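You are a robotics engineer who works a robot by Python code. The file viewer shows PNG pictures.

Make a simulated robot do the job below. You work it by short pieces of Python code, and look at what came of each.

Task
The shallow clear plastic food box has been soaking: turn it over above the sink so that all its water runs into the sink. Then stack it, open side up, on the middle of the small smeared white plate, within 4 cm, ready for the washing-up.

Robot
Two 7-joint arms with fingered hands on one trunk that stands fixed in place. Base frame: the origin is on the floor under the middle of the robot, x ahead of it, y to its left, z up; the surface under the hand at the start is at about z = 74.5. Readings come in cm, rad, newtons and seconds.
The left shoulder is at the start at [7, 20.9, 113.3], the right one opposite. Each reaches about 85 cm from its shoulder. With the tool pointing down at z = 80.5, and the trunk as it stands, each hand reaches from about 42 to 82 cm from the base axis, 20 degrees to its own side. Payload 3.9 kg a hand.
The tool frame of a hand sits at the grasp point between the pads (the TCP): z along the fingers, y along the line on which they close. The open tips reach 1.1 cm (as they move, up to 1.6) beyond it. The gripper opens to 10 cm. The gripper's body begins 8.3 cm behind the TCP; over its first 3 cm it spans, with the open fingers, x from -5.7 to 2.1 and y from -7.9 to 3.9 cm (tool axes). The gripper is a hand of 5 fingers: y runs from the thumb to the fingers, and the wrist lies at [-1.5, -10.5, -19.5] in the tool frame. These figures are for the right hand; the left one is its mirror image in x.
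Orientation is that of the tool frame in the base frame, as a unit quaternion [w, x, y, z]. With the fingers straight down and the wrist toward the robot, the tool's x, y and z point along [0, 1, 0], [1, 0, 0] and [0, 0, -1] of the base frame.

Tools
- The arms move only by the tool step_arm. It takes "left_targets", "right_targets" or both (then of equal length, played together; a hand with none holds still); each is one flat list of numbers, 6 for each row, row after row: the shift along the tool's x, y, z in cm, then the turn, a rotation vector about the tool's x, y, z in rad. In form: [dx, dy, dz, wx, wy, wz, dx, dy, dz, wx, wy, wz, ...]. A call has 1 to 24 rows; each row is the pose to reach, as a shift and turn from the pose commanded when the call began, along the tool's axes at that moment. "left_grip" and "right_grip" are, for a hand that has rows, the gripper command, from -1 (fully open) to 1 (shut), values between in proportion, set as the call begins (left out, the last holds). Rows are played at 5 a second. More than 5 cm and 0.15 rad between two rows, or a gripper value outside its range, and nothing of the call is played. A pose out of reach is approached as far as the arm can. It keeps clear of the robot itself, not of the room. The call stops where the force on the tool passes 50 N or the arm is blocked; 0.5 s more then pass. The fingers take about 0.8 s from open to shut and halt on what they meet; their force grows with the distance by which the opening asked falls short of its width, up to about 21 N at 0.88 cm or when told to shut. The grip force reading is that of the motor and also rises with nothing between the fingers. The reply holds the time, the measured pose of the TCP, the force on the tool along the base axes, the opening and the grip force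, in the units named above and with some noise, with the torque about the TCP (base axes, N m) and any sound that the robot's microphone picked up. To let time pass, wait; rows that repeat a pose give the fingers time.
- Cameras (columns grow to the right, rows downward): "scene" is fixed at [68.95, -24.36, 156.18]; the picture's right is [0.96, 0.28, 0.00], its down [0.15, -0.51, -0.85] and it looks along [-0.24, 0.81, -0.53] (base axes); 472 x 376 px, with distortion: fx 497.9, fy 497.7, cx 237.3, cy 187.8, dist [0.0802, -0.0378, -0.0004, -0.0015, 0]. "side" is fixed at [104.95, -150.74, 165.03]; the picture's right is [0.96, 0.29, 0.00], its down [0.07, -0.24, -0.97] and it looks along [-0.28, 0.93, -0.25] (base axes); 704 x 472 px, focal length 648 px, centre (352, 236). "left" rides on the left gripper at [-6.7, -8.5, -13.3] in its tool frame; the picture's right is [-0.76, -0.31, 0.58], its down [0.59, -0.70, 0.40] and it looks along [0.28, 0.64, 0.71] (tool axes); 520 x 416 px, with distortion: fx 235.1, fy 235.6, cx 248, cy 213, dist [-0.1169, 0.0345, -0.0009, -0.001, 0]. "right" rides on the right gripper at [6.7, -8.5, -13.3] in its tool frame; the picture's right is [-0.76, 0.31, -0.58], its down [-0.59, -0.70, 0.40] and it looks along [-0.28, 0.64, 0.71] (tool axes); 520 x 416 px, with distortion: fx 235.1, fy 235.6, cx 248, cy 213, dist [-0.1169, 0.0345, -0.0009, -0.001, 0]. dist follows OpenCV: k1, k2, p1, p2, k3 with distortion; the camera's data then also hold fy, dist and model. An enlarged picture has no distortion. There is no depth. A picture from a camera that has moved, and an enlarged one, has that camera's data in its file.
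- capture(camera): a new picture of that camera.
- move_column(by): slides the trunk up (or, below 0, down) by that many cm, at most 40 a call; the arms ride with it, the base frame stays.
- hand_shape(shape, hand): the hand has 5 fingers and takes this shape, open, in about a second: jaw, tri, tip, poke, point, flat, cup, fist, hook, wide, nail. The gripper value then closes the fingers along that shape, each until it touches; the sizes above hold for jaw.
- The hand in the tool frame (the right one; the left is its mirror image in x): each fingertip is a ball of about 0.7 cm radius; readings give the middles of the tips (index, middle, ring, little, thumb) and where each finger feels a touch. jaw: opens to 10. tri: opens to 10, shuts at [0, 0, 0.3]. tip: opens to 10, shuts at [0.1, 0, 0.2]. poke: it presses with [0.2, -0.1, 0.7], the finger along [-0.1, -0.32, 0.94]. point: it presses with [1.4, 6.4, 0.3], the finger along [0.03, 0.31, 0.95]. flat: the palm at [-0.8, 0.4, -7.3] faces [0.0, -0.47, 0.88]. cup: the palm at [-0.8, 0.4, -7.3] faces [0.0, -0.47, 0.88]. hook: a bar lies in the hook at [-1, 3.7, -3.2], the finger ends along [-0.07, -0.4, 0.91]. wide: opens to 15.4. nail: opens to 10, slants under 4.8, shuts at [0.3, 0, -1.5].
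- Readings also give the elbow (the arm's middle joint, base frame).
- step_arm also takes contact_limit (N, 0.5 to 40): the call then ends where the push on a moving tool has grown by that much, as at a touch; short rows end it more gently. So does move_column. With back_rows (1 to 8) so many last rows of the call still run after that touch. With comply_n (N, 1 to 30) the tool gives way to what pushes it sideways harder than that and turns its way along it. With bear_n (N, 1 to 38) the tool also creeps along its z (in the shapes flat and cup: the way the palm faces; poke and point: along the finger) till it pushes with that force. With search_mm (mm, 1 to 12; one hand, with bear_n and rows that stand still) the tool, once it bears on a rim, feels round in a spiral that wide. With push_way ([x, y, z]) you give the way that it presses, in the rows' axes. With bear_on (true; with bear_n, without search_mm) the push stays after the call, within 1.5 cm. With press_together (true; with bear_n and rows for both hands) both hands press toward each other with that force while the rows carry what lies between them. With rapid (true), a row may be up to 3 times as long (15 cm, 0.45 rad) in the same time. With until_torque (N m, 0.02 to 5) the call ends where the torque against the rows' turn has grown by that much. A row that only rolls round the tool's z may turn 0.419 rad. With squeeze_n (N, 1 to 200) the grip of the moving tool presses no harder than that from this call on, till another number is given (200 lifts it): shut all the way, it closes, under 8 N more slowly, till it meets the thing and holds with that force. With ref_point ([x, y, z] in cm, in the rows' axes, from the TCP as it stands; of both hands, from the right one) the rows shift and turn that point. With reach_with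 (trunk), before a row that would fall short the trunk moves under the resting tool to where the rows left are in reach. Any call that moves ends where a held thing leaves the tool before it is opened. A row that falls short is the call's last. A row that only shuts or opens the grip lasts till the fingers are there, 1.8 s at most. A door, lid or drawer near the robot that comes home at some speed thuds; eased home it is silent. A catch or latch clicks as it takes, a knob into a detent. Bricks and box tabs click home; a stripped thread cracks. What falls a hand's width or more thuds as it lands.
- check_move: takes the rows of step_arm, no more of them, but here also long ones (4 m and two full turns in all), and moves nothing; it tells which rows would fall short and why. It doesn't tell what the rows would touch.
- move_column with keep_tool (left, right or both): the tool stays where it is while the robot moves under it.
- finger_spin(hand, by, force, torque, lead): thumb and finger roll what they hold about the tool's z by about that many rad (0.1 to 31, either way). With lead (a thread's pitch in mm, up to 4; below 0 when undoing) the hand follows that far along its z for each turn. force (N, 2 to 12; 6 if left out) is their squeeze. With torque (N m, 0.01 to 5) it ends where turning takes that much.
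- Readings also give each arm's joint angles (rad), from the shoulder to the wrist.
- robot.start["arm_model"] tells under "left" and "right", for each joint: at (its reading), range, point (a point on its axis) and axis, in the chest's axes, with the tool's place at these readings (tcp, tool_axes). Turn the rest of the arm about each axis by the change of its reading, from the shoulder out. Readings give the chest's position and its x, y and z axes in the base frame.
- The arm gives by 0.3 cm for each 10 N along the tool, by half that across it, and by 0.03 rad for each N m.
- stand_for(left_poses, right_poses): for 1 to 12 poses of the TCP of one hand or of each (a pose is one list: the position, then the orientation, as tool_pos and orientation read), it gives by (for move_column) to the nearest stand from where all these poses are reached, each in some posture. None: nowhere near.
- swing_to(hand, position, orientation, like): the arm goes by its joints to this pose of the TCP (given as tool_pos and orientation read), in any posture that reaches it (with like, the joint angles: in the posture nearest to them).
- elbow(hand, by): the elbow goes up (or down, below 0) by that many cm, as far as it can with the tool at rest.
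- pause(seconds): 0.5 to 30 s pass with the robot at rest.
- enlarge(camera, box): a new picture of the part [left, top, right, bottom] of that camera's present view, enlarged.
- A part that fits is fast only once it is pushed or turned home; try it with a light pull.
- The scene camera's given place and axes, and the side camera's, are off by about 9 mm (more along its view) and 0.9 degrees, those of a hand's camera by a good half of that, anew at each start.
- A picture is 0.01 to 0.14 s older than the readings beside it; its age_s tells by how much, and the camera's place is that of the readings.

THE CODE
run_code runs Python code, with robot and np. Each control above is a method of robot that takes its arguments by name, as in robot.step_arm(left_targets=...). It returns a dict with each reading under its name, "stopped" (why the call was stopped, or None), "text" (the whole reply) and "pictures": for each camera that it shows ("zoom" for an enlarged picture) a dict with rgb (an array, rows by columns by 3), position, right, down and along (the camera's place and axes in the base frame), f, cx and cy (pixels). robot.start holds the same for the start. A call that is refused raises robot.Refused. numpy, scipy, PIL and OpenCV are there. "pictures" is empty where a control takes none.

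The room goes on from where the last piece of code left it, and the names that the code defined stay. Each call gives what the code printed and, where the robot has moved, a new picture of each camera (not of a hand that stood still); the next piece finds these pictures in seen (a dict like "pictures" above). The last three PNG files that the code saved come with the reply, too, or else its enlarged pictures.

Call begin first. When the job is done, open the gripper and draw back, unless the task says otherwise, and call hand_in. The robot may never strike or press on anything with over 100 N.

Request:
begin()

```text
The code runs in /workdir/runs/start0.
t: 0.0
left_tool_pos: [25.65, 53.27, 124.95]
left_orientation: [0.0, 0.707, 0.707, 0.0]
left_contact_force: [-0.7, -0.4, 0.4]
left_torque: [0.0, -0.01, 0.0]
left_grip_width: 9.98
left_grip_force: 0.0
left_shape: jaw
left_fingertips: [[-0.58, 5.51, -0.04], [1.12, 5.69, 0.36], [2.77, 5.85, 0.05], [4.31, 5.45, -2.13], [0.02, -5.82, 0.3]]
left_joint angles: [2.595, -0.056, -1.824, 1.658, -2.787, 2.246, 0.639]
left_elbow: [21.38, 22.29, 138.39]
right_tool_pos: [49.81, 14.3, 119.37]
right_orientation: [0.0, 0.399, 0.917, 0.0]
right_contact_force: [0.0, 0.7, 0.9]
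right_torque: [0.01, -0.02, 0.02]
right_grip_width: 9.98
right_grip_force: 0.0
right_shape: jaw
right_fingertips: [[0.55, 5.49, 0.04], [-1.09, 5.71, 0.38], [-2.78, 5.73, -0.02], [-4.34, 5.34, -2.13], [-0.05, -5.81, 0.32]]
right_joint angles: [2.641, 0.077, 0.993, 1.398, -0.328, -1.037, 0.531]
right_elbow: [22.45, -20.86, 137.67]
trunk travel left (down, up): [-77.5, 6.5]
chest position: [-0.07, 0.06, 113.38]
chest axes: [[1.0, 0.0, 0.0], [0.0, 1.0, 0.0], [0.0, 0.0, 1.0]]
at 0 s; pictures: scene, right, left, side
```

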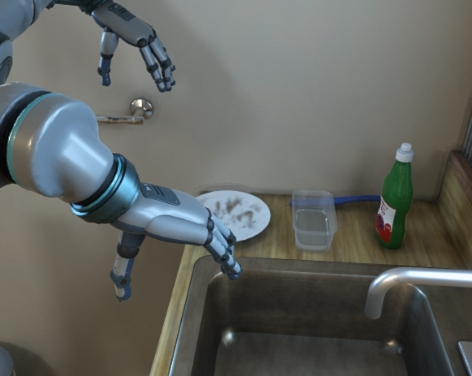

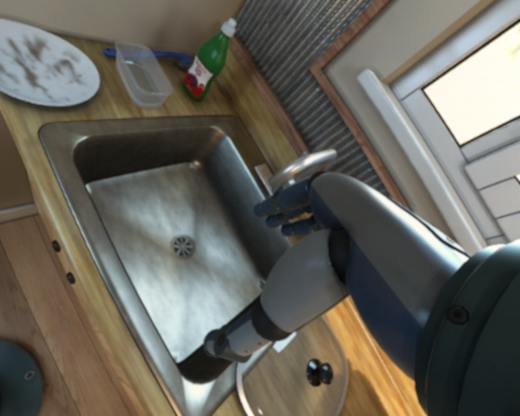

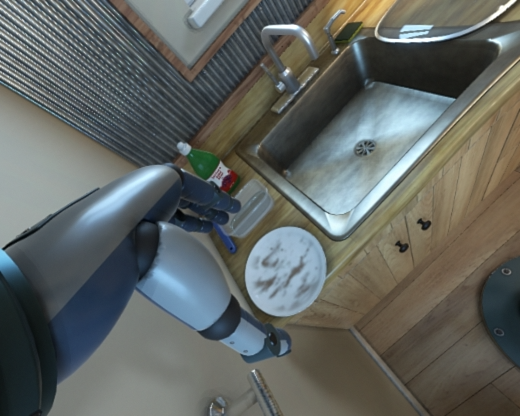

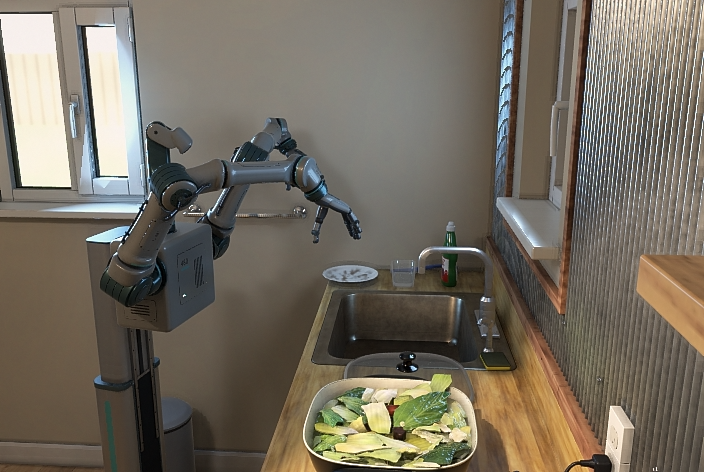

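```python
print(robot.start.keys())
for k,v in robot.start['pictures'].items():
    print(k,{a:(b if a!='rgb' else b.shape) for a,b in v.items()})
print(robot.start['arm_model'])
r=robot.enlarge(camera='scene',box=[180,130,430,280])
r2=robot.enlarge(camera='side',box=[310,210,490,330])
r3=robot.enlarge(camera='right',box=[90,10,250,130])
```

```text
dict_keys(['stopped', 'text', 't', 'left_tool_pos', 'left_orientation', 'left_contact_force', 'left_torque', 'left_grip_width', 'left_grip_force', 'left_shape', 'left_fingertips', 'left_joint angles', 'left_elbow', 'right_tool_pos', 'right_orientation', 'right_contact_force', 'right_torque', 'right_grip_width', 'right_grip_force', 'right_shape', 'right_fingertips', 'right_joint angles', 'right_elbow', 'trunk travel left (down, up)', 'chest position', 'chest axes', 'pictures', 'arm_model'])
scene {'position': array([ 68.95, -24.36, 156.18]), 'right': array([0.9586, 0.2847, 0.    ]), 'down': array([ 0.151 , -0.5083, -0.8479]), 'along': array([-0.2414,  0.8128, -0.5302]), 'f': 497.9, 'cx': 237.3, 'cy': 187.8, 'fy': 497.7, 'dist': array([ 0.0802, -0.0378, -0.0004, -0.0015,  0.    ]), 'model': 'radial', 'age_s': 0.062, 'rgb': (376, 472, 3)}
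right {'position': array([ 39.08,  13.41, 132.67]), 'right': array([ 0.7404, -0.3444,  0.5771]), 'down': array([-0.1127, -0.9101, -0.3986]), 'along': array([ 0.6626,  0.2302, -0.7128]), 'f': 235.1, 'cx': 248.0, 'cy': 213.0, 'fy': 235.6, 'dist': array([-0.1169,  0.0345, -0.0009, -0.001 ,  0.    ]), 'model': 'radial', 'age_s': 0.081, 'rgb': (416, 520, 3)}
left {'position': array([ 17.09,  46.64, 138.33]), 'right': array([-0.3075, -0.7565, -0.5772]), 'down': array([-0.7025,  0.5896, -0.3985]), 'along': array([ 0.6419,  0.2829, -0.7127]), 'f': 235.1, 'cx': 248.0, 'cy': 213.0, 'fy': 235.6, 'dist': array([-0.1169,  0.0345, -0.0009, -0.001 ,  0.    ]), 'model': 'radial', 'age_s': 0.078, 'rgb': (416, 520, 3)}
side {'position': array([ 104.95, -150.74,  165.03]), 'right': array([0.956 , 0.2934, 0.    ]), 'down': array([ 0.0726, -0.2366, -0.9689]), 'along': array([-0.2843,  0.9262, -0.2475]), 'f': 648.4, 'cx': 352.0, 'cy': 236.0, 'age_s': 0.064, 'rgb': (472, 704, 3)}
{'left': {'at': [2.596, -0.05533, -1.82352, 1.65719, -2.78781, 2.24641, 0.63862], 'range': [[-1.15192, 2.96706], [-0.40143, 2.56563], [-2.56563, 2.56563], [0.03491, 2.51327], [-2.86234, 2.86234], [-2.86234, 2.86234], [-3.00197, 3.00197]], 'point': [[7.0, 13.95, 0.0], [7.0, 20.87, 0.0], [11.48, 20.39, 7.38], [21.38, 22.15, 25.11], [20.38, 32.67, 28.77], [15.11, 54.84, 31.09], [18.42, 54.84, 26.7]], 'axis': [[0.0, -1.0, 0.0], [-0.8548, 0.0, 0.519], [-0.5182, 0.0553, -0.8535], [-0.8348, -0.2496, 0.4907], [0.23, -0.9679, -0.1011], [-0.7132, -0.6954, 0.0883], [-0.602, -0.0005, 0.7985]], 'slides': [False, False, False, False, False, False, False], 'tcp': [25.64, 53.35, 11.59], 'tool_axes': [[-0.0002, 1.0, 0.0005], [1.0, 0.0002, 0.0002], [0.0002, 0.0005, -1.0]]}, 'right': {'at': [2.64138, 0.07679, 0.99344, 1.39818, -0.32777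, -1.0376, 0.53075], 'range': [[-1.15192, 2.96706], [-0.40143, 2.56563], [-2.56563, 2.56563], [0.03491, 2.51327], [-2.86234, 2.86234], [-2.86234, 2.86234], [-3.00197, 3.00197]], 'point': [[7.0, -13.95, 0.0], [7.0, -20.88, 0.0], [11.13, -21.54, 7.56], [22.29, -20.61, 24.6], [29.72, -12.52, 26.7], [43.11, 6.03, 25.51], [45.53, 8.29, 21.12]], 'axis': [[0.0, -1.0, 0.0], [0.8775, 0.0, -0.4795], [0.4781, -0.0767, 0.8749], [-0.7152, 0.5442, 0.4385], [0.5843, 0.8099, -0.0521], [0.9855, -0.1021, -0.1355], [0.4403, 0.4105, -0.7985]], 'slides': [False, False, False, False, False, False, False], 'tcp': [49.78, 14.3, 6.01], 'tool_axes': [[-0.682, 0.7314, 0.0], [0.7314, 0.682, 0.0002], [0.0002, 0.0001, -1.0]]}}
at 0 s; pictures: 002_zoom.png, 003_zoom.png, 004_zoom.png
```

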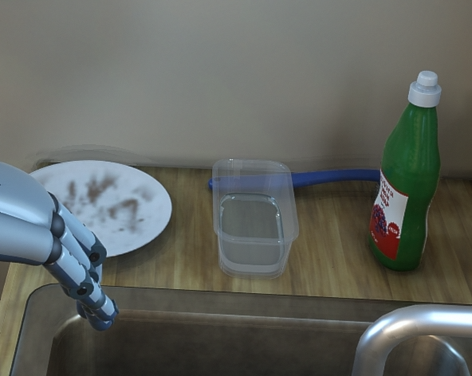

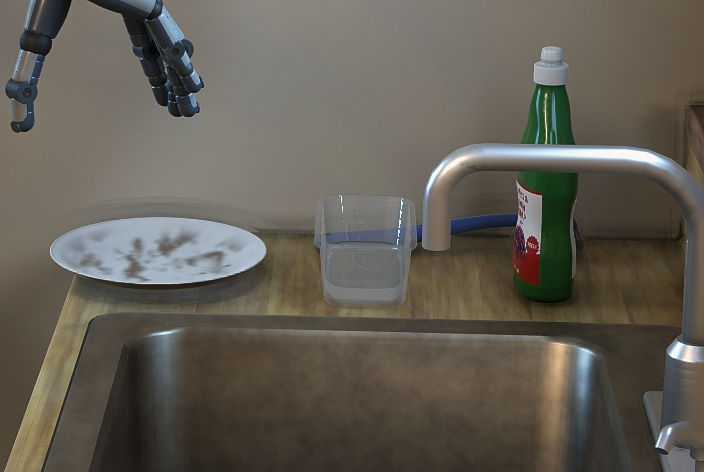

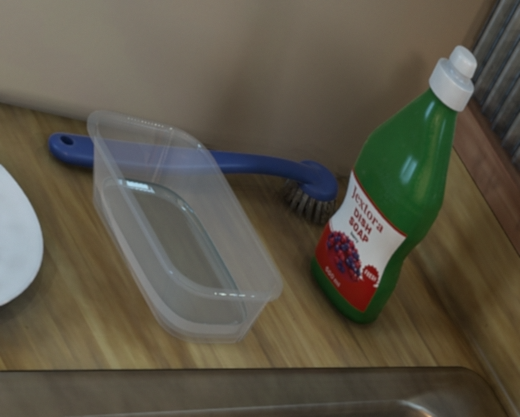

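```python
import cv2
from PIL import Image
from scipy.spatial.transform import Rotation as Rot
def ray(p,u,v):
    f=p['f'];fy=p.get('fy',f)
    if 'dist' in p and p['dist'] is not None:
        K=np.array([[f,0,p['cx']],[0,fy,p['cy']],[0,0,1.]])
        x,y=cv2.undistortPoints(np.array([[[u,v]]],float),K,np.array(p['dist'],float))[0,0]
    else:
        x=(u-p['cx'])/f;y=(v-p['cy'])/fy
    d=x*np.array(p['right'])+y*np.array(p['down'])+np.array(p['along'])
    return np.array(p['position'],float),d/np.linalg.norm(d)
def onz(p,u,v,z):
    o,d=ray(p,u,v);return o+d*(z-o[2])/d[2]
def proj(p,X):
    X=np.atleast_2d(np.array(X,float))-np.array(p['position'])
    c=np.stack([X@np.array(p['right']),X@np.array(p['down']),X@np.array(p['along'])],1)
    f=p['f'];fy=p.get('fy',f)
    K=np.array([[f,0,p['cx']],[0,fy,p['cy']],[0,0,1.]])
    d=np.array(p['dist'],float) if 'dist' in p and p['dist'] is not None else np.zeros(5)
    return cv2.projectPoints(c,np.zeros(3),np.zeros(3),K,d)[0][:,0]
def tri(*obs):
    A=np.zeros((3,3));b=np.zeros(3);rs=[]
    for p,u,v in obs:
        o,d=ray(p,u,v);M=np.eye(3)-np.outer(d,d);A+=M;b+=M@o;rs.append((o,M))
    X=np.linalg.solve(A,b)
    return X,[round(float(np.linalg.norm(M@(X-o))),2) for o,M in rs]
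np.set_printoptions(precision=2,suppress=True)
S0=robot.start['pictures']
zs=robot.enlarge(camera='scene',box=[270,180,365,256])['pictures']['zoom']
zr=robot.enlarge(camera='right',box=[95,35,195,115])['pictures']['zoom']
zl=robot.enlarge(camera='left',box=[195,165,315,261])['pictures']['zoom']
for z in (zs,zr,zl): print({a:(b if a!='rgb' else b.shape) for a,b in z.items()})
```

```text
{'position': array([ 68.95, -24.36, 156.18]), 'right': array([0.96, 0.28, 0.  ]), 'down': array([ 0.15, -0.51, -0.85]), 'along': array([-0.24,  0.81, -0.53]), 'f': 2467.2, 'cx': -160.2, 'cy': 38.6, 'age_s': 0.062, 'rgb': (376, 472, 3)}
{'position': array([ 39.08,  13.41, 132.67]), 'right': array([ 0.74, -0.34,  0.58]), 'down': array([-0.11, -0.91, -0.4 ]), 'along': array([ 0.66,  0.23, -0.71]), 'f': 1042.2, 'cx': 751.1, 'cy': 861.2, 'age_s': 0.081, 'rgb': (417, 520, 3)}
{'position': array([ 17.09,  46.64, 138.33]), 'right': array([-0.31, -0.76, -0.58]), 'down': array([-0.7 ,  0.59, -0.4 ]), 'along': array([ 0.64,  0.28, -0.71]), 'f': 1005.7, 'cx': 228.8, 'cy': 208.3, 'age_s': 0.078, 'rgb': (417, 520, 3)}
at 0 s; pictures: 005_zoom.png, 006_zoom.png, 007_zoom.png
```

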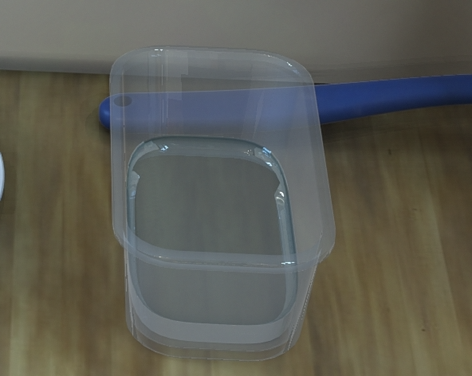

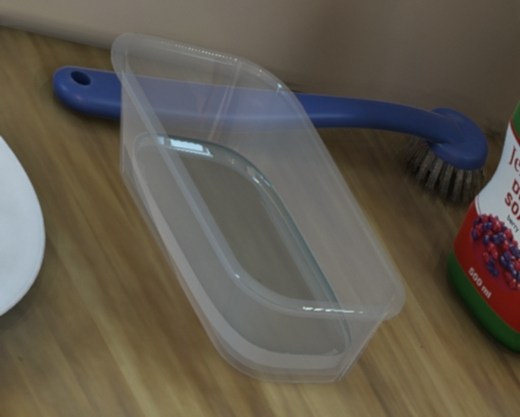

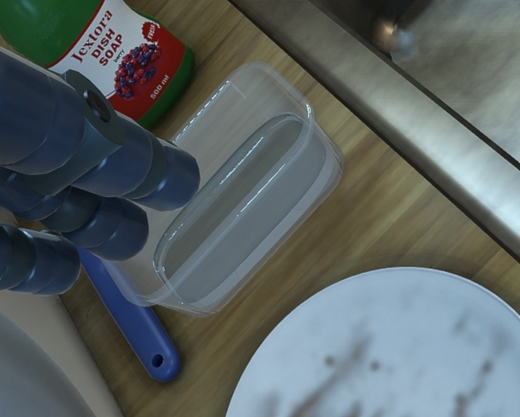

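```python
print('brush hole',tri((zs,122,100),(zr,80,77),(zl,158,361)))
print('brush hole rl',tri((zr,80,77),(zl,158,361)))
print('drain',tri((S0['right'],183,246),(S0['left'],365,148)))
print('bottle cap',tri((S0['right'],232,22),(S0['left'],181,146),(S0['scene'],406,146),(S0['side'],451,223)))
print('spout tip',tri((S0['scene'],373,315),(S0['side'],421.5,274)))
print('plate ctr',tri((S0['scene'],229,215),(S0['side'],350.5,274),(S0['left'],286,270),(S0['right'],42,62)))
print('sink corner bottom',tri((S0['scene'],228,338),(S0['right'],88,186)))
print('sink corner bottom2',tri((S0['scene'],393,346),(S0['right'],196,165)))
```

```text
brush hole (array([53.64, 74.6 , 90.47]), [0.18, 0.02, 0.16])
brush hole rl (array([53.59, 74.53, 90.43]), [0.07, 0.07])
drain (array([67.61, 26.22, 72.15]), [0.07, 0.07])
bottle cap (array([ 74.54,  66.53, 112.67]), [0.74, 0.8, 1.01, 1.71])
spout tip (array([ 72.3 ,  23.87, 108.83]), [0.22, 0.22])
plate ctr (array([39.74, 62.33, 92.64]), [1.61, 1.47, 1.32, 0.47])
sink corner bottom (array([46.74, 44.84, 73.98]), [0.49, 0.49])
sink corner bottom2 (array([79.39, 51.77, 74.09]), [0.22, 0.22])
at 0 s; pictures: none, as the robot has not moved
```

```python
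def save(name,img,s=1):
    im=Image.fromarray(np.asarray(img).astype(np.uint8))
    if s!=1: im=im.resize((int(im.width*s),int(im.height*s)),Image.BICUBIC)
    im.save(name)
save('a.png',S0['right']['rgb'],2)
save('b.png',S0['left']['rgb'],2)
save('c.png',S0['scene']['rgb'],2)
```

```text
at 0 s; pictures: a.png, b.png, c.png
```

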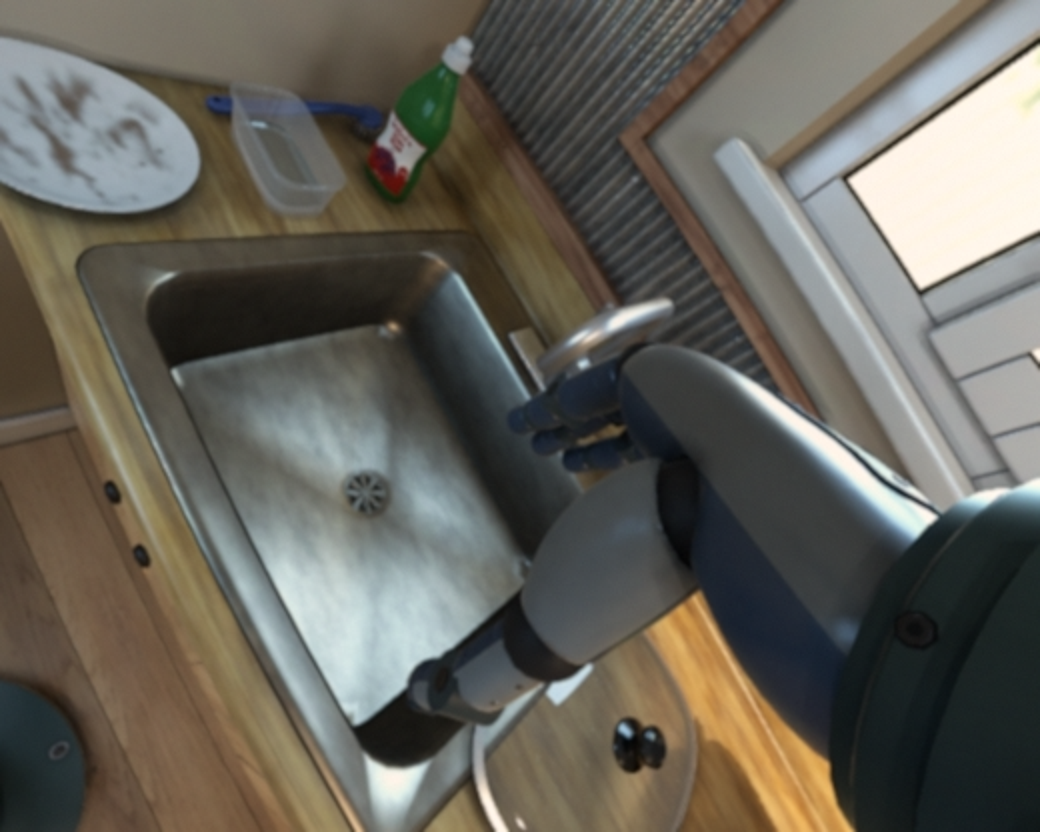

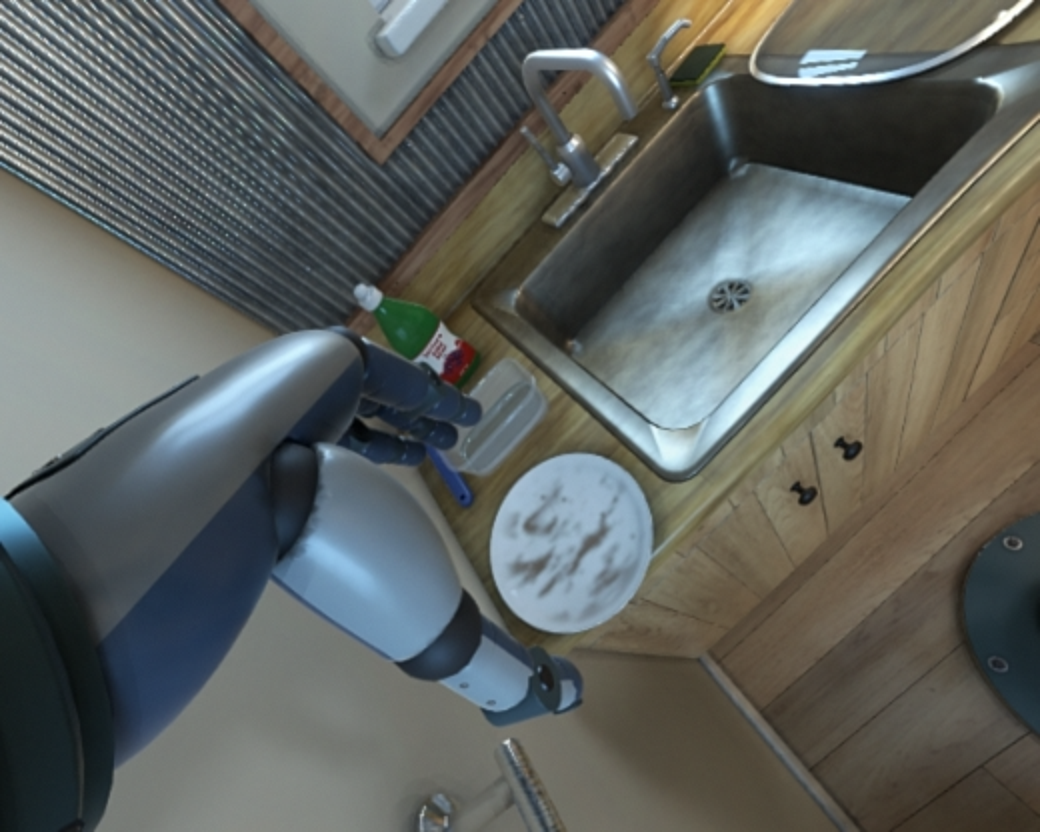

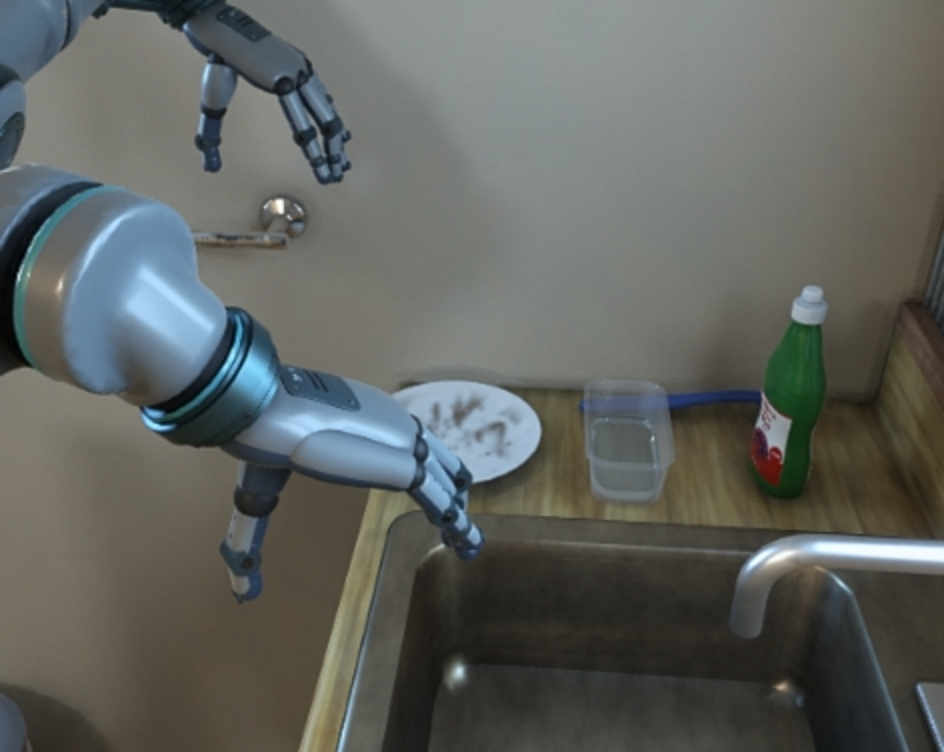

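```python
R0,L0,C0,D0=S0['right'],S0['left'],S0['scene'],S0['side']
h=lambda *a:[x/2-0.25 for x in a]
print('rim outer front-left',tri((R0,*h(84,254)),(L0,*h(678,480)),(C0,*h(397,517))))
print('rim outer back-left',tri((R0,*h(474,233)),(L0,*h(471,298))))
print('spout',tri((L0,*h(631,116)),(C0,*h(745,634)),(D0,421.5,274)))
for nm,p,pts in [('R outer left',R0,[(120,244),(280,236),(450,232)]),('L outer left',L0,[(480,312),(560,388),(650,470)]),('C outer left',C0,[(430,511),(600,518),(760,529)]),
  ('R inner left',R0,[(190,270),(300,261),(410,253)]),('L inner left',L0,[(530,325),(590,378),(645,420)]),
  ('R inner front',R0,[(150,330),(230,505),(350,730)]),('L inner front',L0,[(715,410),(850,265),(990,120)]),
  ('L inner back',L0,[(530,275),(600,200),(690,100)]),('L inner right',L0,[(740,75),(960,80)]),('wall',C0,[(450,383),(560,388),(850,402)]),('wallR',R0,[(130,70),(210,84)])]:
    print(nm,[onz(p,*h(*q),89.7)[:2] for q in pts])
# plate rim
from scipy.optimize import least_squares
pl={ 'R':(R0,[(0,38),(60,50),(130,80),(180,118),(200,160),(185,197),(130,212),(60,207),(0,184)]),
 'L':(L0,[(580,453),(625,470),(650,510),(650,560),(620,610),(565,633),(515,612),(491,560),(500,505),(535,466)]),
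 'C':(C0,[(400,390),(450,380),(500,388),(532,408),(542,432),(525,462),(490,479)])}
def resid(x):
    r=[]
    for k,(p,pts) in pl.items():
        for q in pts:
            X=onz(p,*h(*q),x[2]); r.append(np.hypot(*(X[:2]-x[:2]))-x[3])
    return r
s=least_squares(resid,[40,62,92,10]);print('plate',s.x,np.round(s.fun,1))
```

```text
rim outer front-left (array([38.87, 49.26, 89.63]), [0.21, 0.09, 0.13])
rim outer back-left (array([89.56, 60.43, 89.68]), [0.02, 0.02])
spout (array([ 71.98,  27.32, 106.52]), [0.6, 1.13, 1.2])
R outer left [array([41.91, 50.77]), array([57.65, 54.11]), array([84.35, 59.57])]
L outer left [array([84.49, 60.16]), array([59.28, 55.11]), array([41.59, 51.16])]
C outer left [array([41.71, 51.01]), array([58.74, 54.92]), array([74.41, 57.9 ])]
R inner left [array([47.56, 48.26]), array([59.27, 50.68]), array([75.32, 54.11])]
L inner left [array([73.31, 53.99]), array([57.45, 51.  ]), array([47.26, 48.43])]
R inner front [array([43.34, 41.22]), array([47.01, 23.95]), array([51.57,  3.25])]
L inner front [array([43.07, 41.69]), array([47.73, 20.87]), array([51.99,  1.33])]
L inner back [array([83.12, 49.48]), array([86.33, 32.97]), array([91.44, 11.23])]
L inner right [array([87.63,  4.36]), array([58.86, -2.24])]
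wall [array([36.15, 75.11]), array([49.52, 77.88]), array([83.43, 84.72])]
wallR [array([45.02, 76.39]), array([53.45, 78.34])]
plate [39.88 63.18 91.35 10.34] [-0.3 -0.  -0.  -0.  -0.1  0.3 -0.   0.2  0.2 -0.2 -0.1 -0.   0.  -0.
 -0.  -0.2 -0.1  0.1 -0.1 -0.   0.2  0.3  0.2  0.2 -0.1 -0.3]
at 0 s; pictures: none, as the robot has not moved
```

```python
def sd(P,c,yaw,a,b,r):
    cs,sn=np.cos(yaw),np.sin(yaw);d=P[:2]-c
    q=np.abs([d[0]*cs+d[1]*sn,-d[0]*sn+d[1]*cs])-[a-r,b-r]
    return np.linalg.norm(np.maximum(q,0))+min(max(q),0)-r
def outline(c,yaw,a,b,r,z,n=10):
    pts=[]
    for k,(sx,sy) in enumerate([(1,1),(-1,1),(-1,-1),(1,-1)]):
        for t in np.linspace(0,np.pi/2,n)+k*np.pi/2:
            pts.append([sx*(a-r)+r*np.cos(t),sy*(b-r)+r*np.sin(t)])
    pts=np.array(pts);cs,sn=np.cos(yaw),np.sin(yaw)
    P=pts@np.array([[cs,sn],[-sn,cs]])+c
    return np.c_[P,np.full(len(P),z)]
rim=[(zs,[(110,80),(111,150),(113,225),(125,250),(160,266),(230,273),(300,270),(325,256),(335,232),(325,150),(314,85),(300,63),(270,52),(200,47),(140,47),(118,58)]),
(zr,[(112,48),(125,33),(180,42),(240,58),(280,80),(330,160),(380,250),(404,295),(395,315),(340,318),(280,312),(235,287)]),
(zl,[(255,62),(290,80),(312,112),(310,135),(240,214),(165,297),(140,305),(115,280),(175,140),(225,80)])]
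def res(x):
    return [sd(onz(p,*q,x[6]),x[:2],x[2],x[3],x[4],x[5]) for p,pts in rim for q in pts]
s=least_squares(res,[57,66,0.3,4.3,7,2,96],loss='soft_l1',f_scale=.2);print(s.x,np.degrees(s.x[2]),np.round(s.fun,1))
bx=s.x
def draw(p,curves,sc=2):
    im=cv2.resize(np.ascontiguousarray(p['rgb']),None,fx=sc,fy=sc,interpolation=cv2.INTER_CUBIC)
    for c,col in curves:
        uv=(proj(p,c)+.5)*sc-.5
        cv2.polylines(im,[np.round(uv*16).astype(np.int32)],True,col,1,cv2.LINE_AA,4)
    return im
for n,p in zip('abc',(zs,zr,zl)):
    save(n+'.png',draw(p,[(outline(bx[:2],*bx[2:7]),(255,0,0)),(outline(bx[:2],bx[2],bx[3]-.9,bx[4]-.9,bx[5]-.3,89.5),(0,255,0))]))
```

```text
[59.48 65.    0.2   4.59  8.48  2.63 95.04] 11.485298795069115 [-0.  -0.  -0.1 -0.1 -0.1  0.1 -0.1 -0.1  0.1  0.2  0.1  0.2  0.2  0.2
  0.2  0.1 -0.  -0.1 -0.1 -0.2 -0.  -0.1 -0.1  0.  -0.   0.1  0.2  0.4
 -0.   0.1 -0.1 -0.  -0.   0.2 -0.1 -0.3 -0.3  0.1]
at 0 s; pictures: a.png, b.png, c.png
```

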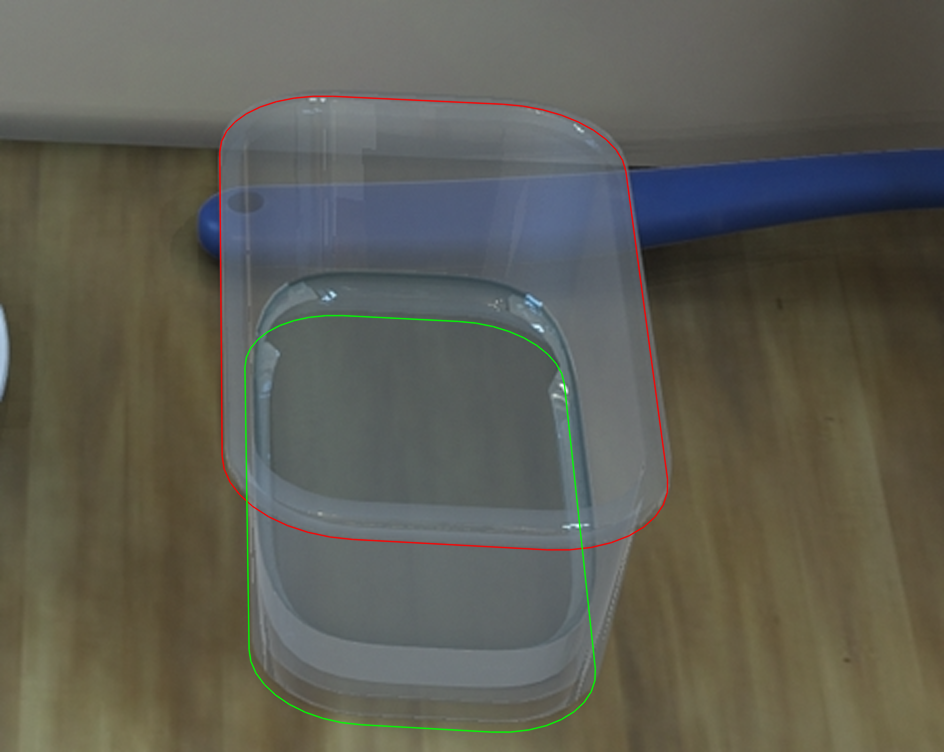

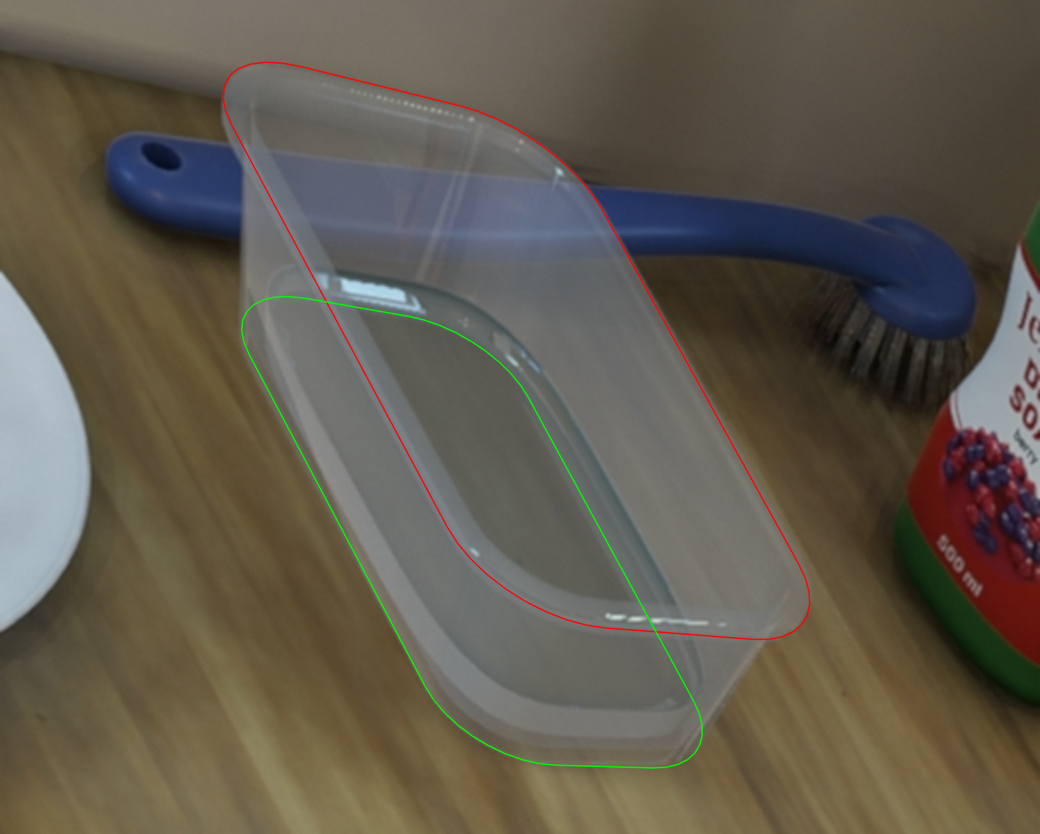

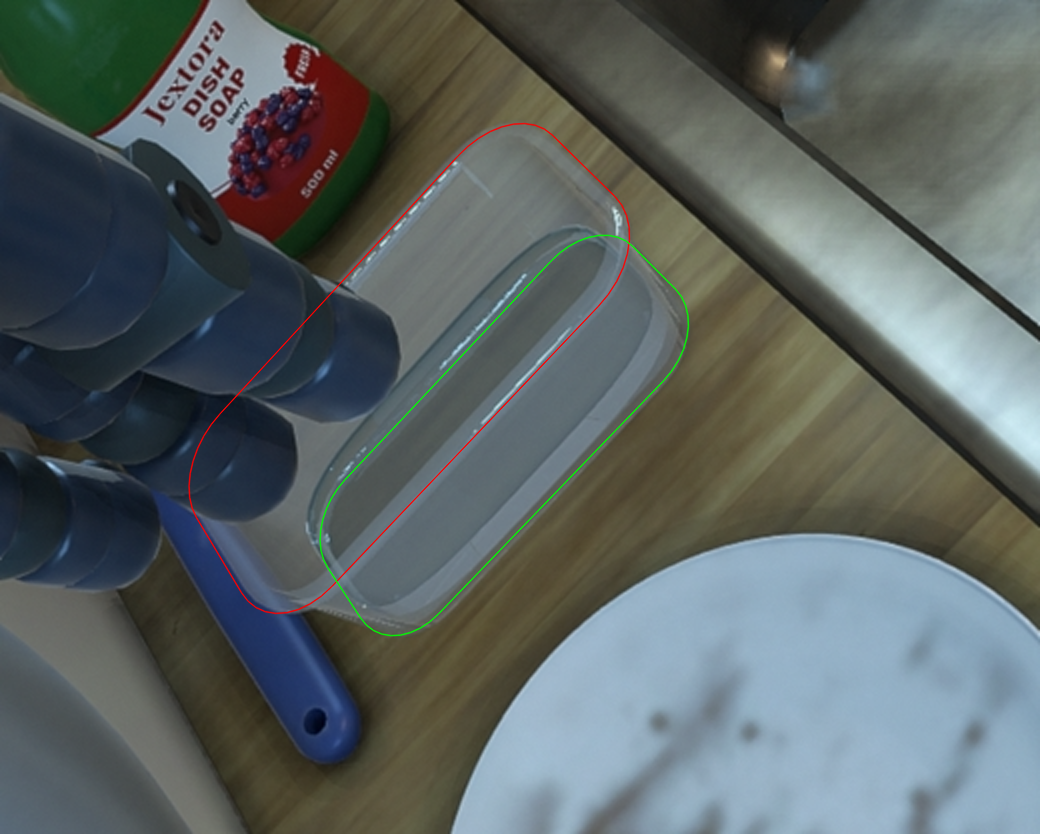

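```python
AM=robot.start['arm_model']
def fk(hand,q,chest=np.array([0,0,113.38])):
    m=AM[hand];R=np.eye(3);t=np.zeros(3);pts=[];axs=[]
    for i in range(7):
        p=np.array(m['point'][i]);a=np.array(m['axis'][i]);a=a/np.linalg.norm(a)
        pts.append(R@p+t+chest);axs.append(R@a)
        Ri=Rot.from_rotvec(a*(q[i]-m['at'][i])).as_matrix()
        t=t+R@(p-Ri@p);R=R@Ri
    return R@np.array(m['tcp'])+t+chest,R@np.array(m['tool_axes']).T,np.array(pts),np.array(axs)
def ik(hand,P,R,q0,chest=np.array([0,0,113.38]),it=60,mid=0.0):
    rg=np.array(AM[hand]['range']);q=np.array(q0,float)
    for k in range(it):
        p,r,pts,axs=fk(hand,q,chest)
        e=np.r_[(P-p)/20,Rot.from_matrix(R@r.T).as_rotvec()]
        n=np.linalg.norm(e)
        if n<2e-3 and (mid==0 or k>3):break
        J=np.r_[np.cross(axs,p-pts).T/20,axs.T]
        if n>.4:e*=.4/n
        Ji=J.T@np.linalg.inv(J@J.T+2e-3*np.eye(6))
        dq=Ji@e
        if mid and k<=3:
            u=(q-rg.mean(1))/(rg[:,1]-rg[:,0])*2
            dq+=(np.eye(7)-Ji@J)@(-mid*u**5)
        q=np.clip(q+dq,rg[:,0]+.03,rg[:,1]-.03)
    return q,n
YAW=np.radians(11.5)
RM=Rot.from_euler('z',YAW).as_matrix()
toB=lambda v:RM@np.array(v,float)
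toR=lambda v:RM.T@np.array(v,float)
def ori(beta,yaw=0):
    b=np.radians(beta)
    M=np.array([[0,np.cos(b),np.sin(b)],[1,0,0],[0,np.sin(b),-np.cos(b)]]).T
    return Rot.from_euler('z',YAW+np.radians(yaw)).as_matrix()@M
def quat(R):
    x,y,z,w=Rot.from_matrix(R).as_quat();return [w,x,y,z]
def qmat(q): return Rot.from_quat([q[1],q[2],q[3],q[0]]).as_matrix()
print(toR([59.48,65,95]),toR([39.88,63.18,91.35]),toR([74.5,66.5,112]),toR([72,27.3,106.5]))
print('rail end',toR(tri((L0,*h(510,745)),(C0,*h(287,240)))[0]),'mount',toR(tri((L0,*h(435,812)),(C0,*h(283,215)))[0]))
rng=np.random.default_rng(0);rg=np.array(AM['left']['range'])
for al in (0,30):
    sol=[]
    for k in range(40):
        q,n=ik('left',toB([71.2,51.5,92.3]),ori(al),rng.uniform(rg[:,0],rg[:,1]))
        if n<3e-3: sol.append(q)
    print('alpha',al)
    for q in sorted(sol,key=lambda q:q[0]): print(q,toR(fk('left',q)[2][3]))
```

```text
[71.24 51.84 95.  ] [51.68 53.96 91.35] [ 86.26  50.31 112.  ] [ 76.   12.4 106.5]
rail end [ 33.43  59.74 111.08] mount [ 32.24  65.35 112.07]
alpha 0
[-1.11  2.52  2.54  0.77 -2.46  0.91  1.85] [ 35.45  32.52 121.18]
[ 1.04  1.11  2.54  0.77 -1.52 -1.3   0.04] [ 29.29  40.92 108.19]
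[ 1.04  1.11  2.54  0.77 -1.52 -1.3   0.04] [ 29.29  40.92 108.19]
[1.29 1.2  2.   0.78 1.25 1.16 2.53] [ 28.73  41.85 110.97]
[ 1.37  0.4  -1.85  0.77 -1.11  1.54  1.72] [ 38.32  27.75 109.16]
[1.45 1.21 1.72 0.77 1.4  1.1  2.54] [ 28.71  41.96 112.23]
[ 1.46  0.39 -1.7   0.77 -1.26  1.48  1.69] [ 38.66  27.34 110.88]
[1.48 1.22 1.67 0.77 1.43 1.09 2.54] [ 28.71  41.97 112.47]
[ 1.56  1.22  1.53  0.77 -1.06 -1.06 -0.03] [ 28.72  41.98 113.1 ]
[ 1.63  0.39 -1.41  0.77 -1.55  1.34  1.66] [ 38.75  27.38 114.33]
[ 1.67  1.21  1.34  0.77 -0.98 -1.02 -0.05] [ 28.79  41.92 113.94]
[ 2.02  1.12  0.64  0.77 -0.57 -0.88 -0.19] [ 29.56  40.96 117.34]
[2.04 1.11 0.58 0.77 2.16 0.87 2.48] [ 29.68  40.79 117.66]
[ 2.1   1.05  0.38  0.77 -0.34 -0.82 -0.29] [ 30.18  40.09 118.8 ]
[ 2.13  0.8  -0.23  0.77  0.52 -0.79 -0.64] [ 33.04  36.05 121.46]
alpha 30
[-0.98  1.97 -2.54  1.18 -1.69 -0.84  0.5 ] [ 27.96  42.   118.45]
[ 0.83  0.37 -2.54  1.18 -0.67  1.46  1.97] [33.97 26.54 97.37]
[0.83 1.17 2.54 1.18 0.36 1.26 2.77] [ 27.04  42.18 106.5 ]
[ 0.83  1.17  2.54  1.18 -2.09 -1.26  0.33] [ 27.04  42.19 106.51]
[ 0.83  1.17  2.52  1.19 -2.08 -1.25  0.33] [ 27.    42.25 106.63]
[ 0.85  0.34 -2.5   1.18 -0.71  1.45  1.94] [34.32 25.8  97.56]
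[ 0.9   0.27 -2.4   1.18 -0.79  1.42  1.88] [35.22 24.06 98.28]
[ 1.1   0.12 -2.1   1.18  2.83 -1.28 -0.71] [ 37.63  19.62 101.95]
[ 1.38  0.02 -1.72  1.18  2.45 -1.05 -0.99] [ 39.46  16.75 108.4 ]
[ 1.87  0.11 -1.06  1.18  1.73 -0.57 -1.32] [ 39.16  19.08 120.26]
[ 1.97  0.18 -0.91  1.18 -1.87  0.45  1.58] [ 38.39  21.   122.65]
[ 1.98  0.18 -0.9   1.18 -1.88  0.44  1.59] [ 38.36  21.08 122.72]
[ 2.09  0.29 -0.72  1.18  1.07 -0.3  -1.21] [ 37.11  23.99 124.95]
[ 2.14  0.34 -0.64  1.18  0.82 -0.25 -1.07] [ 36.51  25.33 125.62]
[ 2.14  0.35 -0.63  1.18  0.78 -0.24 -1.04] [ 36.41  25.53 125.72]
[ 2.22  0.46 -0.48  1.18 -0.03 -0.2  -0.44] [ 35.03  28.53 126.53]
[ 2.24  0.49 -0.45  1.18  2.83  0.2   2.74] [ 34.74  29.14 126.6 ]
[ 2.26  0.54 -0.39  1.18  2.51  0.22  2.97] [ 34.14  30.39 126.65]
[ 2.31  0.66 -0.24  1.18 -0.99 -0.32  0.29] [ 32.74  33.22 126.29]
[ 2.33  0.74 -0.15  1.18 -1.18 -0.39  0.4 ] [ 31.86  34.97 125.69]
[ 2.33  0.75 -0.14  1.18  1.75  0.4  -2.94] [ 31.78  35.11 125.63]
[ 2.33  0.77 -0.11  1.18 -1.23 -0.42  0.42] [ 31.58  35.51 125.44]
[ 2.34  0.8  -0.08  1.18  1.64  0.45 -2.92] [ 31.26  36.12 125.13]
at 0 s; pictures: none, as the robot has not moved
```

```python
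def interp(keys,ds=3.0,da=0.1):
    out=[keys[0]]
    for (P0,Ra),(P1,Rb) in zip(keys[:-1],keys[1:]):
        rv=Rot.from_matrix(Ra.T@Rb).as_rotvec()
        n=max(1,int(np.ceil(max(np.linalg.norm(P1-P0)/ds,np.linalg.norm(rv)/da))))
        for i in range(1,n+1):
            out.append((P0+(P1-P0)*i/n,Ra@Rot.from_rotvec(rv*i/n).as_matrix()))
    return out
def plan(al,yw=0):
    K=lambda x,y,z,th,yaw=0:(toB([x,y,z]),ori(al-th,yaw))
    return [K(71.2,51.5,92.3,0),K(71.2,51.5,100,0),K(63,20,100,0,yw),K(63,20,97,40,yw),K(63,20,98,85,yw),K(63,20,104,120,yw),K(63,22,112,150,yw),K(63,24,118,180,yw)],[K(71.2,51.5,92.3,0),K(71.2,51.5,100,0),K(51.7,54,100,0),K(51.7,54,93.5,0)]
def track(path,q0,mid=.15):
    q=q0;Q=[];E=[]
    for P,R in path:
        q,n=ik('left',P,R,q,mid=mid,it=25);Q.append(q);E.append(n)
    return np.array(Q),np.array(E)
for al in (20,35):
    ks,ks2=plan(al);path=interp(ks);path2=interp(ks2)
    seenq=[]
    for k in range(30):
        q,n=ik('left',*path[0],rng.uniform(rg[:,0],rg[:,1]))
        if n>3e-3 or any(np.abs(q-s).max()<.5 for s in seenq):continue
        seenq.append(q)
        Q,E=track(path,q);Q2,E2=track(path2,q)
        print(al,q,'->',Q[-1],'err %.2f jump %.2f marg %.2f | plate err %.2f'%(E.max(),np.abs(np.diff(Q,axis=0)).max(),min((Q-rg[:,0]).min(),(rg[:,1]-Q).min()),E2.max()),toR(fk('left',Q[-1])[2][3]),toR(fk('left',Q2[-1])[2][3]))
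```

```text
20 [ 0.9   0.43 -2.5   1.08 -2.83 -1.55 -0.29] -> [ 0.68 -0.37 -2.19  1.74 -1.14 -1.36  1.31] err 0.62 jump 0.18 marg 0.03 | plate err 0.01 [27.7   7.3  92.82] [23.54 30.56 89.93]
20 [-0.98  1.97 -2.54  1.08 -1.37 -0.79  0.28] -> [-1.12  1.88 -2.51  1.74  2.24 -1.65 -0.2 ] err 0.00 jump 0.25 marg 0.03 | plate err 0.00 [ 26.58  43.37 115.73] [  9.28  45.45 101.57]
20 [ 1.36  0.13 -1.79  1.09 -1.22  1.27  1.62] -> [ 1.82 -0.33 -0.88  1.74 -0.48  2.62  2.6 ] err 0.57 jump 0.36 marg 0.03 | plate err 0.00 [ 36.62   6.51 118.51] [ 39.32  15.53 118.46]
20 [ 1.84  0.18 -1.13  1.09  1.83 -0.81 -1.15] -> [ 1.75  1.33  0.97  1.74  2.11 -1.53 -0.26] err 0.04 jump 0.27 marg 0.03 | plate err 0.00 [ 25.59  44.09 113.34] [ 33.22  22.19 131.72]
20 [ 1.96  1.24  0.93  1.08 -1.49 -0.88  0.29] -> [ 1.48  1.36  1.28  1.74  2.02 -1.46 -0.29] err 0.00 jump 0.24 marg 0.63 | plate err 0.00 [ 24.96  44.39 111.72] [  7.67  47.31 107.98]
20 [ 1.23  0.17 -1.97  1.08  2.83 -1.37 -0.7 ] -> [ 1.75  1.33  0.97  1.74  2.11 -1.53 -0.26] err 0.06 jump 0.27 marg 0.03 | plate err 0.00 [ 25.59  44.09 113.34] [ 35.68  19.58 128.57]
20 [ 2.33  0.83 -0.09  1.09  2.22  0.45  2.88] -> [-0.1   1.48  2.54  1.62  2.83  1.71  2.27] err 2.01 jump 0.60 marg 0.03 | plate err 0.45 [ 18.68  46.64 108.99] [ 21.    36.4  134.32]
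20 [ 2.13  0.42 -0.65  1.09  0.98 -0.46 -1.06] -> [ 1.75  1.33  0.97  1.74  2.11 -1.53 -0.26] err 0.04 jump 0.25 marg 0.03 | plate err 0.00 [ 25.58  44.09 113.33] [ 24.37  31.33 135.96]
20 [1.45 1.29 1.66 1.08 0.91 1.04 2.87] -> [-0.1   1.48  2.54  1.62  2.83  1.71  2.27] err 2.01 jump 0.56 marg 0.03 | plate err 0.00 [ 18.68  46.64 108.99] [  7.79  47.17 107.2 ]
20 [ 1.55  1.29  1.53  1.08 -1.64 -1.02  0.29] -> [ 1.46  1.36  1.3   1.74  2.02 -1.46 -0.29] err 0.00 jump 0.24 marg 0.63 | plate err 0.00 [ 24.91  44.41 111.6 ] [  7.46  47.6  109.98]
35 [ 2.2   0.4  -0.51  1.22  2.69  0.13  2.97] -> [0.06 1.53 2.54 1.52 2.83 1.51 2.35] err 1.73 jump 0.43 marg 0.03 | plate err 0.00 [ 19.31  46.66 110.53] [ 26.6   27.81 136.17]
35 [ 1.95  1.24  0.93  1.22 -1.89 -0.97  0.57] -> [ 1.64  1.45  1.16  1.71  1.72 -1.26 -0.31] err 0.00 jump 0.18 marg 0.63 | plate err 0.00 [ 22.82  45.5  112.61] [  7.58  47.37 108.33]
35 [-1.07  1.94 -2.4   1.22 -1.85 -0.92  0.59] -> [-1.12  1.73 -2.41  1.71  1.81 -1.33 -0.3 ] err 0.00 jump 0.18 marg 0.03 | plate err 0.00 [ 23.39  45.23 114.27] [  8.5   45.45 101.71]
35 [ 2.28  0.58 -0.3   1.22  1.77  0.29 -2.73] -> [ 2.94  2.52  0.28  1.78  2.76  0.66 -2.97] err 0.71 jump 1.16 marg 0.03 | plate err 0.13 [12.64 36.46 90.28] [ 21.82  33.56 136.  ]
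35 [ 1.07  0.07 -2.11  1.22 -1.03  1.2   1.73] -> [ 1.6  -0.35 -1.2   1.71 -0.4   2.61  2.65] err 1.02 jump 0.22 marg 0.03 | plate err 0.00 [ 37.04   6.33 113.06] [ 38.39  10.35 109.59]
35 [ 1.08  1.25  2.1   1.22 -2.08 -1.18  0.44] -> [ 1.6   1.45  1.2   1.71  1.71 -1.25 -0.31] err 0.00 jump 0.18 marg 0.60 | plate err 0.00 [ 22.77  45.51 112.49] [  7.6   47.78 111.96]
at 0 s; pictures: none, as the robot has not moved
```

```python
last=robot.start
def cur(hand): return np.array(last[hand+'_tool_pos'],float),qmat(last[hand+'_orientation'])
def rows_for(hand,poses):
    P0,Ra=cur(hand);out=[]
    for P,R in poses: out+=list(Ra.T@(P-P0))+list(Rot.from_matrix(Ra.T@R).as_rotvec())
    return [float(x) for x in out]
def rep(hand='left'):
    r=last;P,R=cur(hand)
    print('t',r['t'],'stop',r['stopped'],'room',toR(P),'F',r[hand+'_contact_force'],'T',r[hand+'_torque'],'w',r[hand+'_grip_width'],'gf',r[hand+'_grip_force'],'\n   q',r[hand+'_joint angles'],'elb',toR(r[hand+'_elbow']),'chest',r['chest position'])
def go(hand,keys,ds=3.0,da=0.1,grip=None,hold=0,**kw):
    global last
    path=interp([cur(hand)]+list(keys),ds,da)[1:];path+=[path[-1]]*hold
    for i in range(0,len(path),24):
        a={hand+'_targets':rows_for(hand,path[i:i+24])}
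        if grip is not None:a[hand+'_grip']=grip
        last=robot.step_arm(**a,**kw)
        if last['stopped']: print(last['text']);break
    rep(hand);P,R=cur(hand)
    print('   err',P-keys[-1][0],np.degrees(Rot.from_matrix(R@keys[-1][1].T).as_rotvec()))
def chk(hand,keys):
    print(robot.check_move(**{hand+'_targets':rows_for(hand,keys)})['text'])
P,R=cur('right')
tgt=(np.array([48,-15,120.]),R)
chk('right',[tgt])
go('right',[tgt])
```

```text
every row is in reach
right fingertips at the last pose, as now bent (base frame): [[51.6, -10.8, 120.0], [52.9, -11.9, 119.6], [54.1, -13.2, 120.0], [54.8, -14.5, 122.1], [43.7, -19.0, 119.7]]
t 2.6 stop None room [ 44.02 -24.18 119.91] F [0.6, 0.7, 0.3] T [-0.02, 0.03, -0.01] w 9.98 gf 0.1 
   q [2.697, 0.981, 0.995, 1.82, -0.52, -1.403, 0.398] elb [  7.01 -45.7  129.16] chest [0.07, -0.03, 113.21]
   err [-0.04  0.08 -0.09] [0. 0. 0.]
at 3 s; pictures: scene, right, side
```

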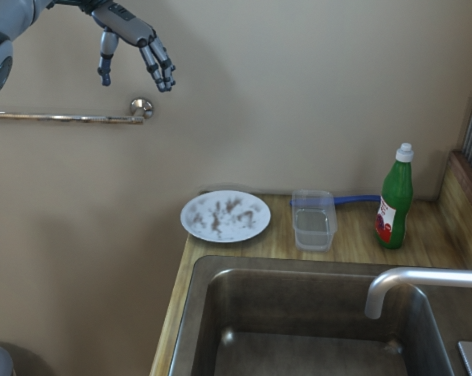

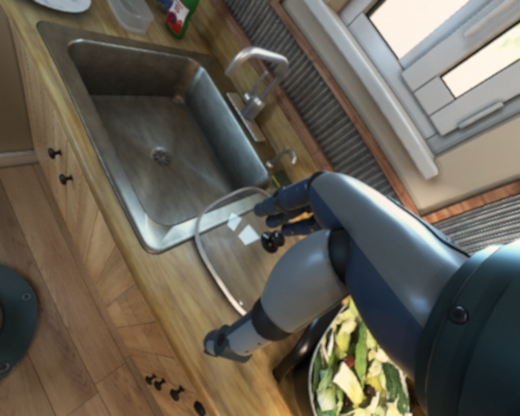

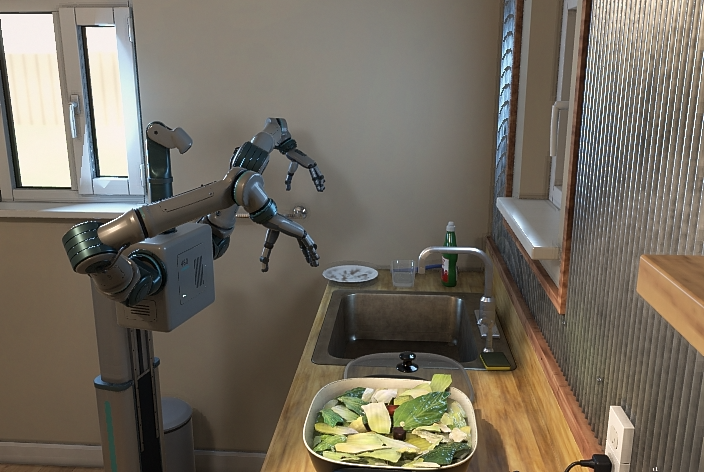

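```python
P,R=cur('right')
tgt=(np.array([48,-10,122.]),Rot.from_euler('z',30,degrees=True).as_matrix()@R)
go('right',[tgt])
qn=np.array(last['left_joint angles'])
print('spout',toR(tri((L0,*h(631,116)),(seen['right'],230,73))[0]))
def simswing(qa,qb):
    for s_ in np.linspace(0,1,9):
        p,r,pts,_=fk('left',qa+(qb-qa)*s_);print('  tcp',toR(p),'wrist',toR(pts[5]),'elb',toR(pts[3]),'z',RM.T@r[:,2])
Pm=toB([55,30,122])
Q,E=track(interp([cur('left'),(Pm,ori(30))]),qn);print(Q[-1],E.max())
qb,n=ik('left',Pm,ori(30),[1.95,1.24,0.93,1.22,-1.89,-0.97,0.57]);print(qb,n)
simswing(Q[-1],qb)
print('direct');simswing(qn,qb)
```

```text
t 4.2 stop None room [ 45.06 -19.41 122.1 ] F [-0.3, 0.8, 0.4] T [0.0, 0.0, 0.03] w 9.98 gf 0.1 
   q [2.473, 0.817, 1.196, 1.573, -0.178, -1.569, -0.072] elb [ 12.53 -43.26 129.62] chest [0.09, -0.07, 113.23]
   err [ 0.03 -0.04  0.1 ] [ 0.23 -0.03  0.23]
spout [ 76.74  12.53 106.05]
[ 1.43 -0.37 -2.54  1.85 -2.07  2.26  1.18] 0.12182500198933227
[ 2.54  1.21  1.23  1.85 -1.07 -2.3   1.25] 0.00026140306446628713
  tcp [ 54.63  31.91 120.92] wrist [ 44.75  23.48 138.94] elb [ 36.23   4.87 112.03] z [-0.03  0.48 -0.88]
  tcp [ 47.34  51.79 111.8 ] wrist [ 43.5   40.53 130.55] elb [ 38.8   10.97 114.82] z [-0.32  0.49 -0.81]
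  tcp [38.14 62.03 98.04] wrist [ 39.11  50.81 117.18] elb [ 39.62  17.   117.45] z [-0.52  0.43 -0.74]
  tcp [32.65 61.32 82.81] wrist [ 36.4   51.39 102.32] elb [ 39.07  22.51 119.71] z [-0.62  0.37 -0.69]
  tcp [34.08 51.65 71.7 ] wrist [38.6  43.21 91.74] elb [ 37.53  27.35 121.59] z [-0.65  0.33 -0.69]
  tcp [41.85 38.05 70.12] wrist [45.19 30.76 90.83] elb [ 35.22  31.63 123.14] z [-0.6   0.34 -0.73]
  tcp [51.71 26.9  80.33] wrist [ 51.9   20.17 101.5 ] elb [ 32.18  35.6  124.23] z [-0.47  0.37 -0.8 ]
  tcp [57.77 23.5  99.82] wrist [ 52.96  16.54 120.36] elb [ 28.39  39.4  124.49] z [-0.26  0.42 -0.87]
  tcp [ 55.  30. 122.] wrist [ 44.47  21.55 139.64] elb [ 24.    42.96 123.34] z [ 0.    0.5  -0.87]
direct
  tcp [ 35.77  47.16 124.96] wrist [ 25.75  50.7  144.47] elb [ 25.39  17.42 138.48] z [ 0.  0. -1.]
  tcp [ 42.37  50.89 110.66] wrist [ 35.2   54.1  131.44] elb [ 27.11  21.79 137.31] z [-0.09  0.12 -0.99]
  tcp [50.5  49.36 98.33] wrist [ 42.91  51.35 119.11] elb [ 28.34  25.68 135.63] z [-0.04  0.22 -0.97]
  tcp [58.33 43.26 90.46] wrist [ 48.77  43.8  110.5 ] elb [ 29.04  29.11 133.71] z [ 0.05  0.29 -0.96]
  tcp [63.94 35.15 88.39] wrist [ 52.78  33.96 107.55] elb [ 29.19  32.18 131.73] z [ 0.1   0.33 -0.94]
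  tcp [66.27 27.83 91.92] wrist [ 54.76  24.79 110.68] elb [ 28.79  35.01 129.77] z [ 0.08  0.36 -0.93]
  tcp [65.2  23.6  99.92] wrist [ 54.36  18.88 118.73] elb [ 27.8   37.74 127.81] z [ 0.03  0.38 -0.92]
  tcp [ 61.25  24.12 110.65] wrist [ 51.07  17.78 129.35] elb [ 26.21  40.41 125.71] z [-0.01  0.42 -0.91]
  tcp [ 55.  30. 122.] wrist [ 44.47  21.55 139.64] elb [ 24.    42.96 123.34] z [ 0.    0.5  -0.87]
at 4 s; pictures: scene, right, side
```

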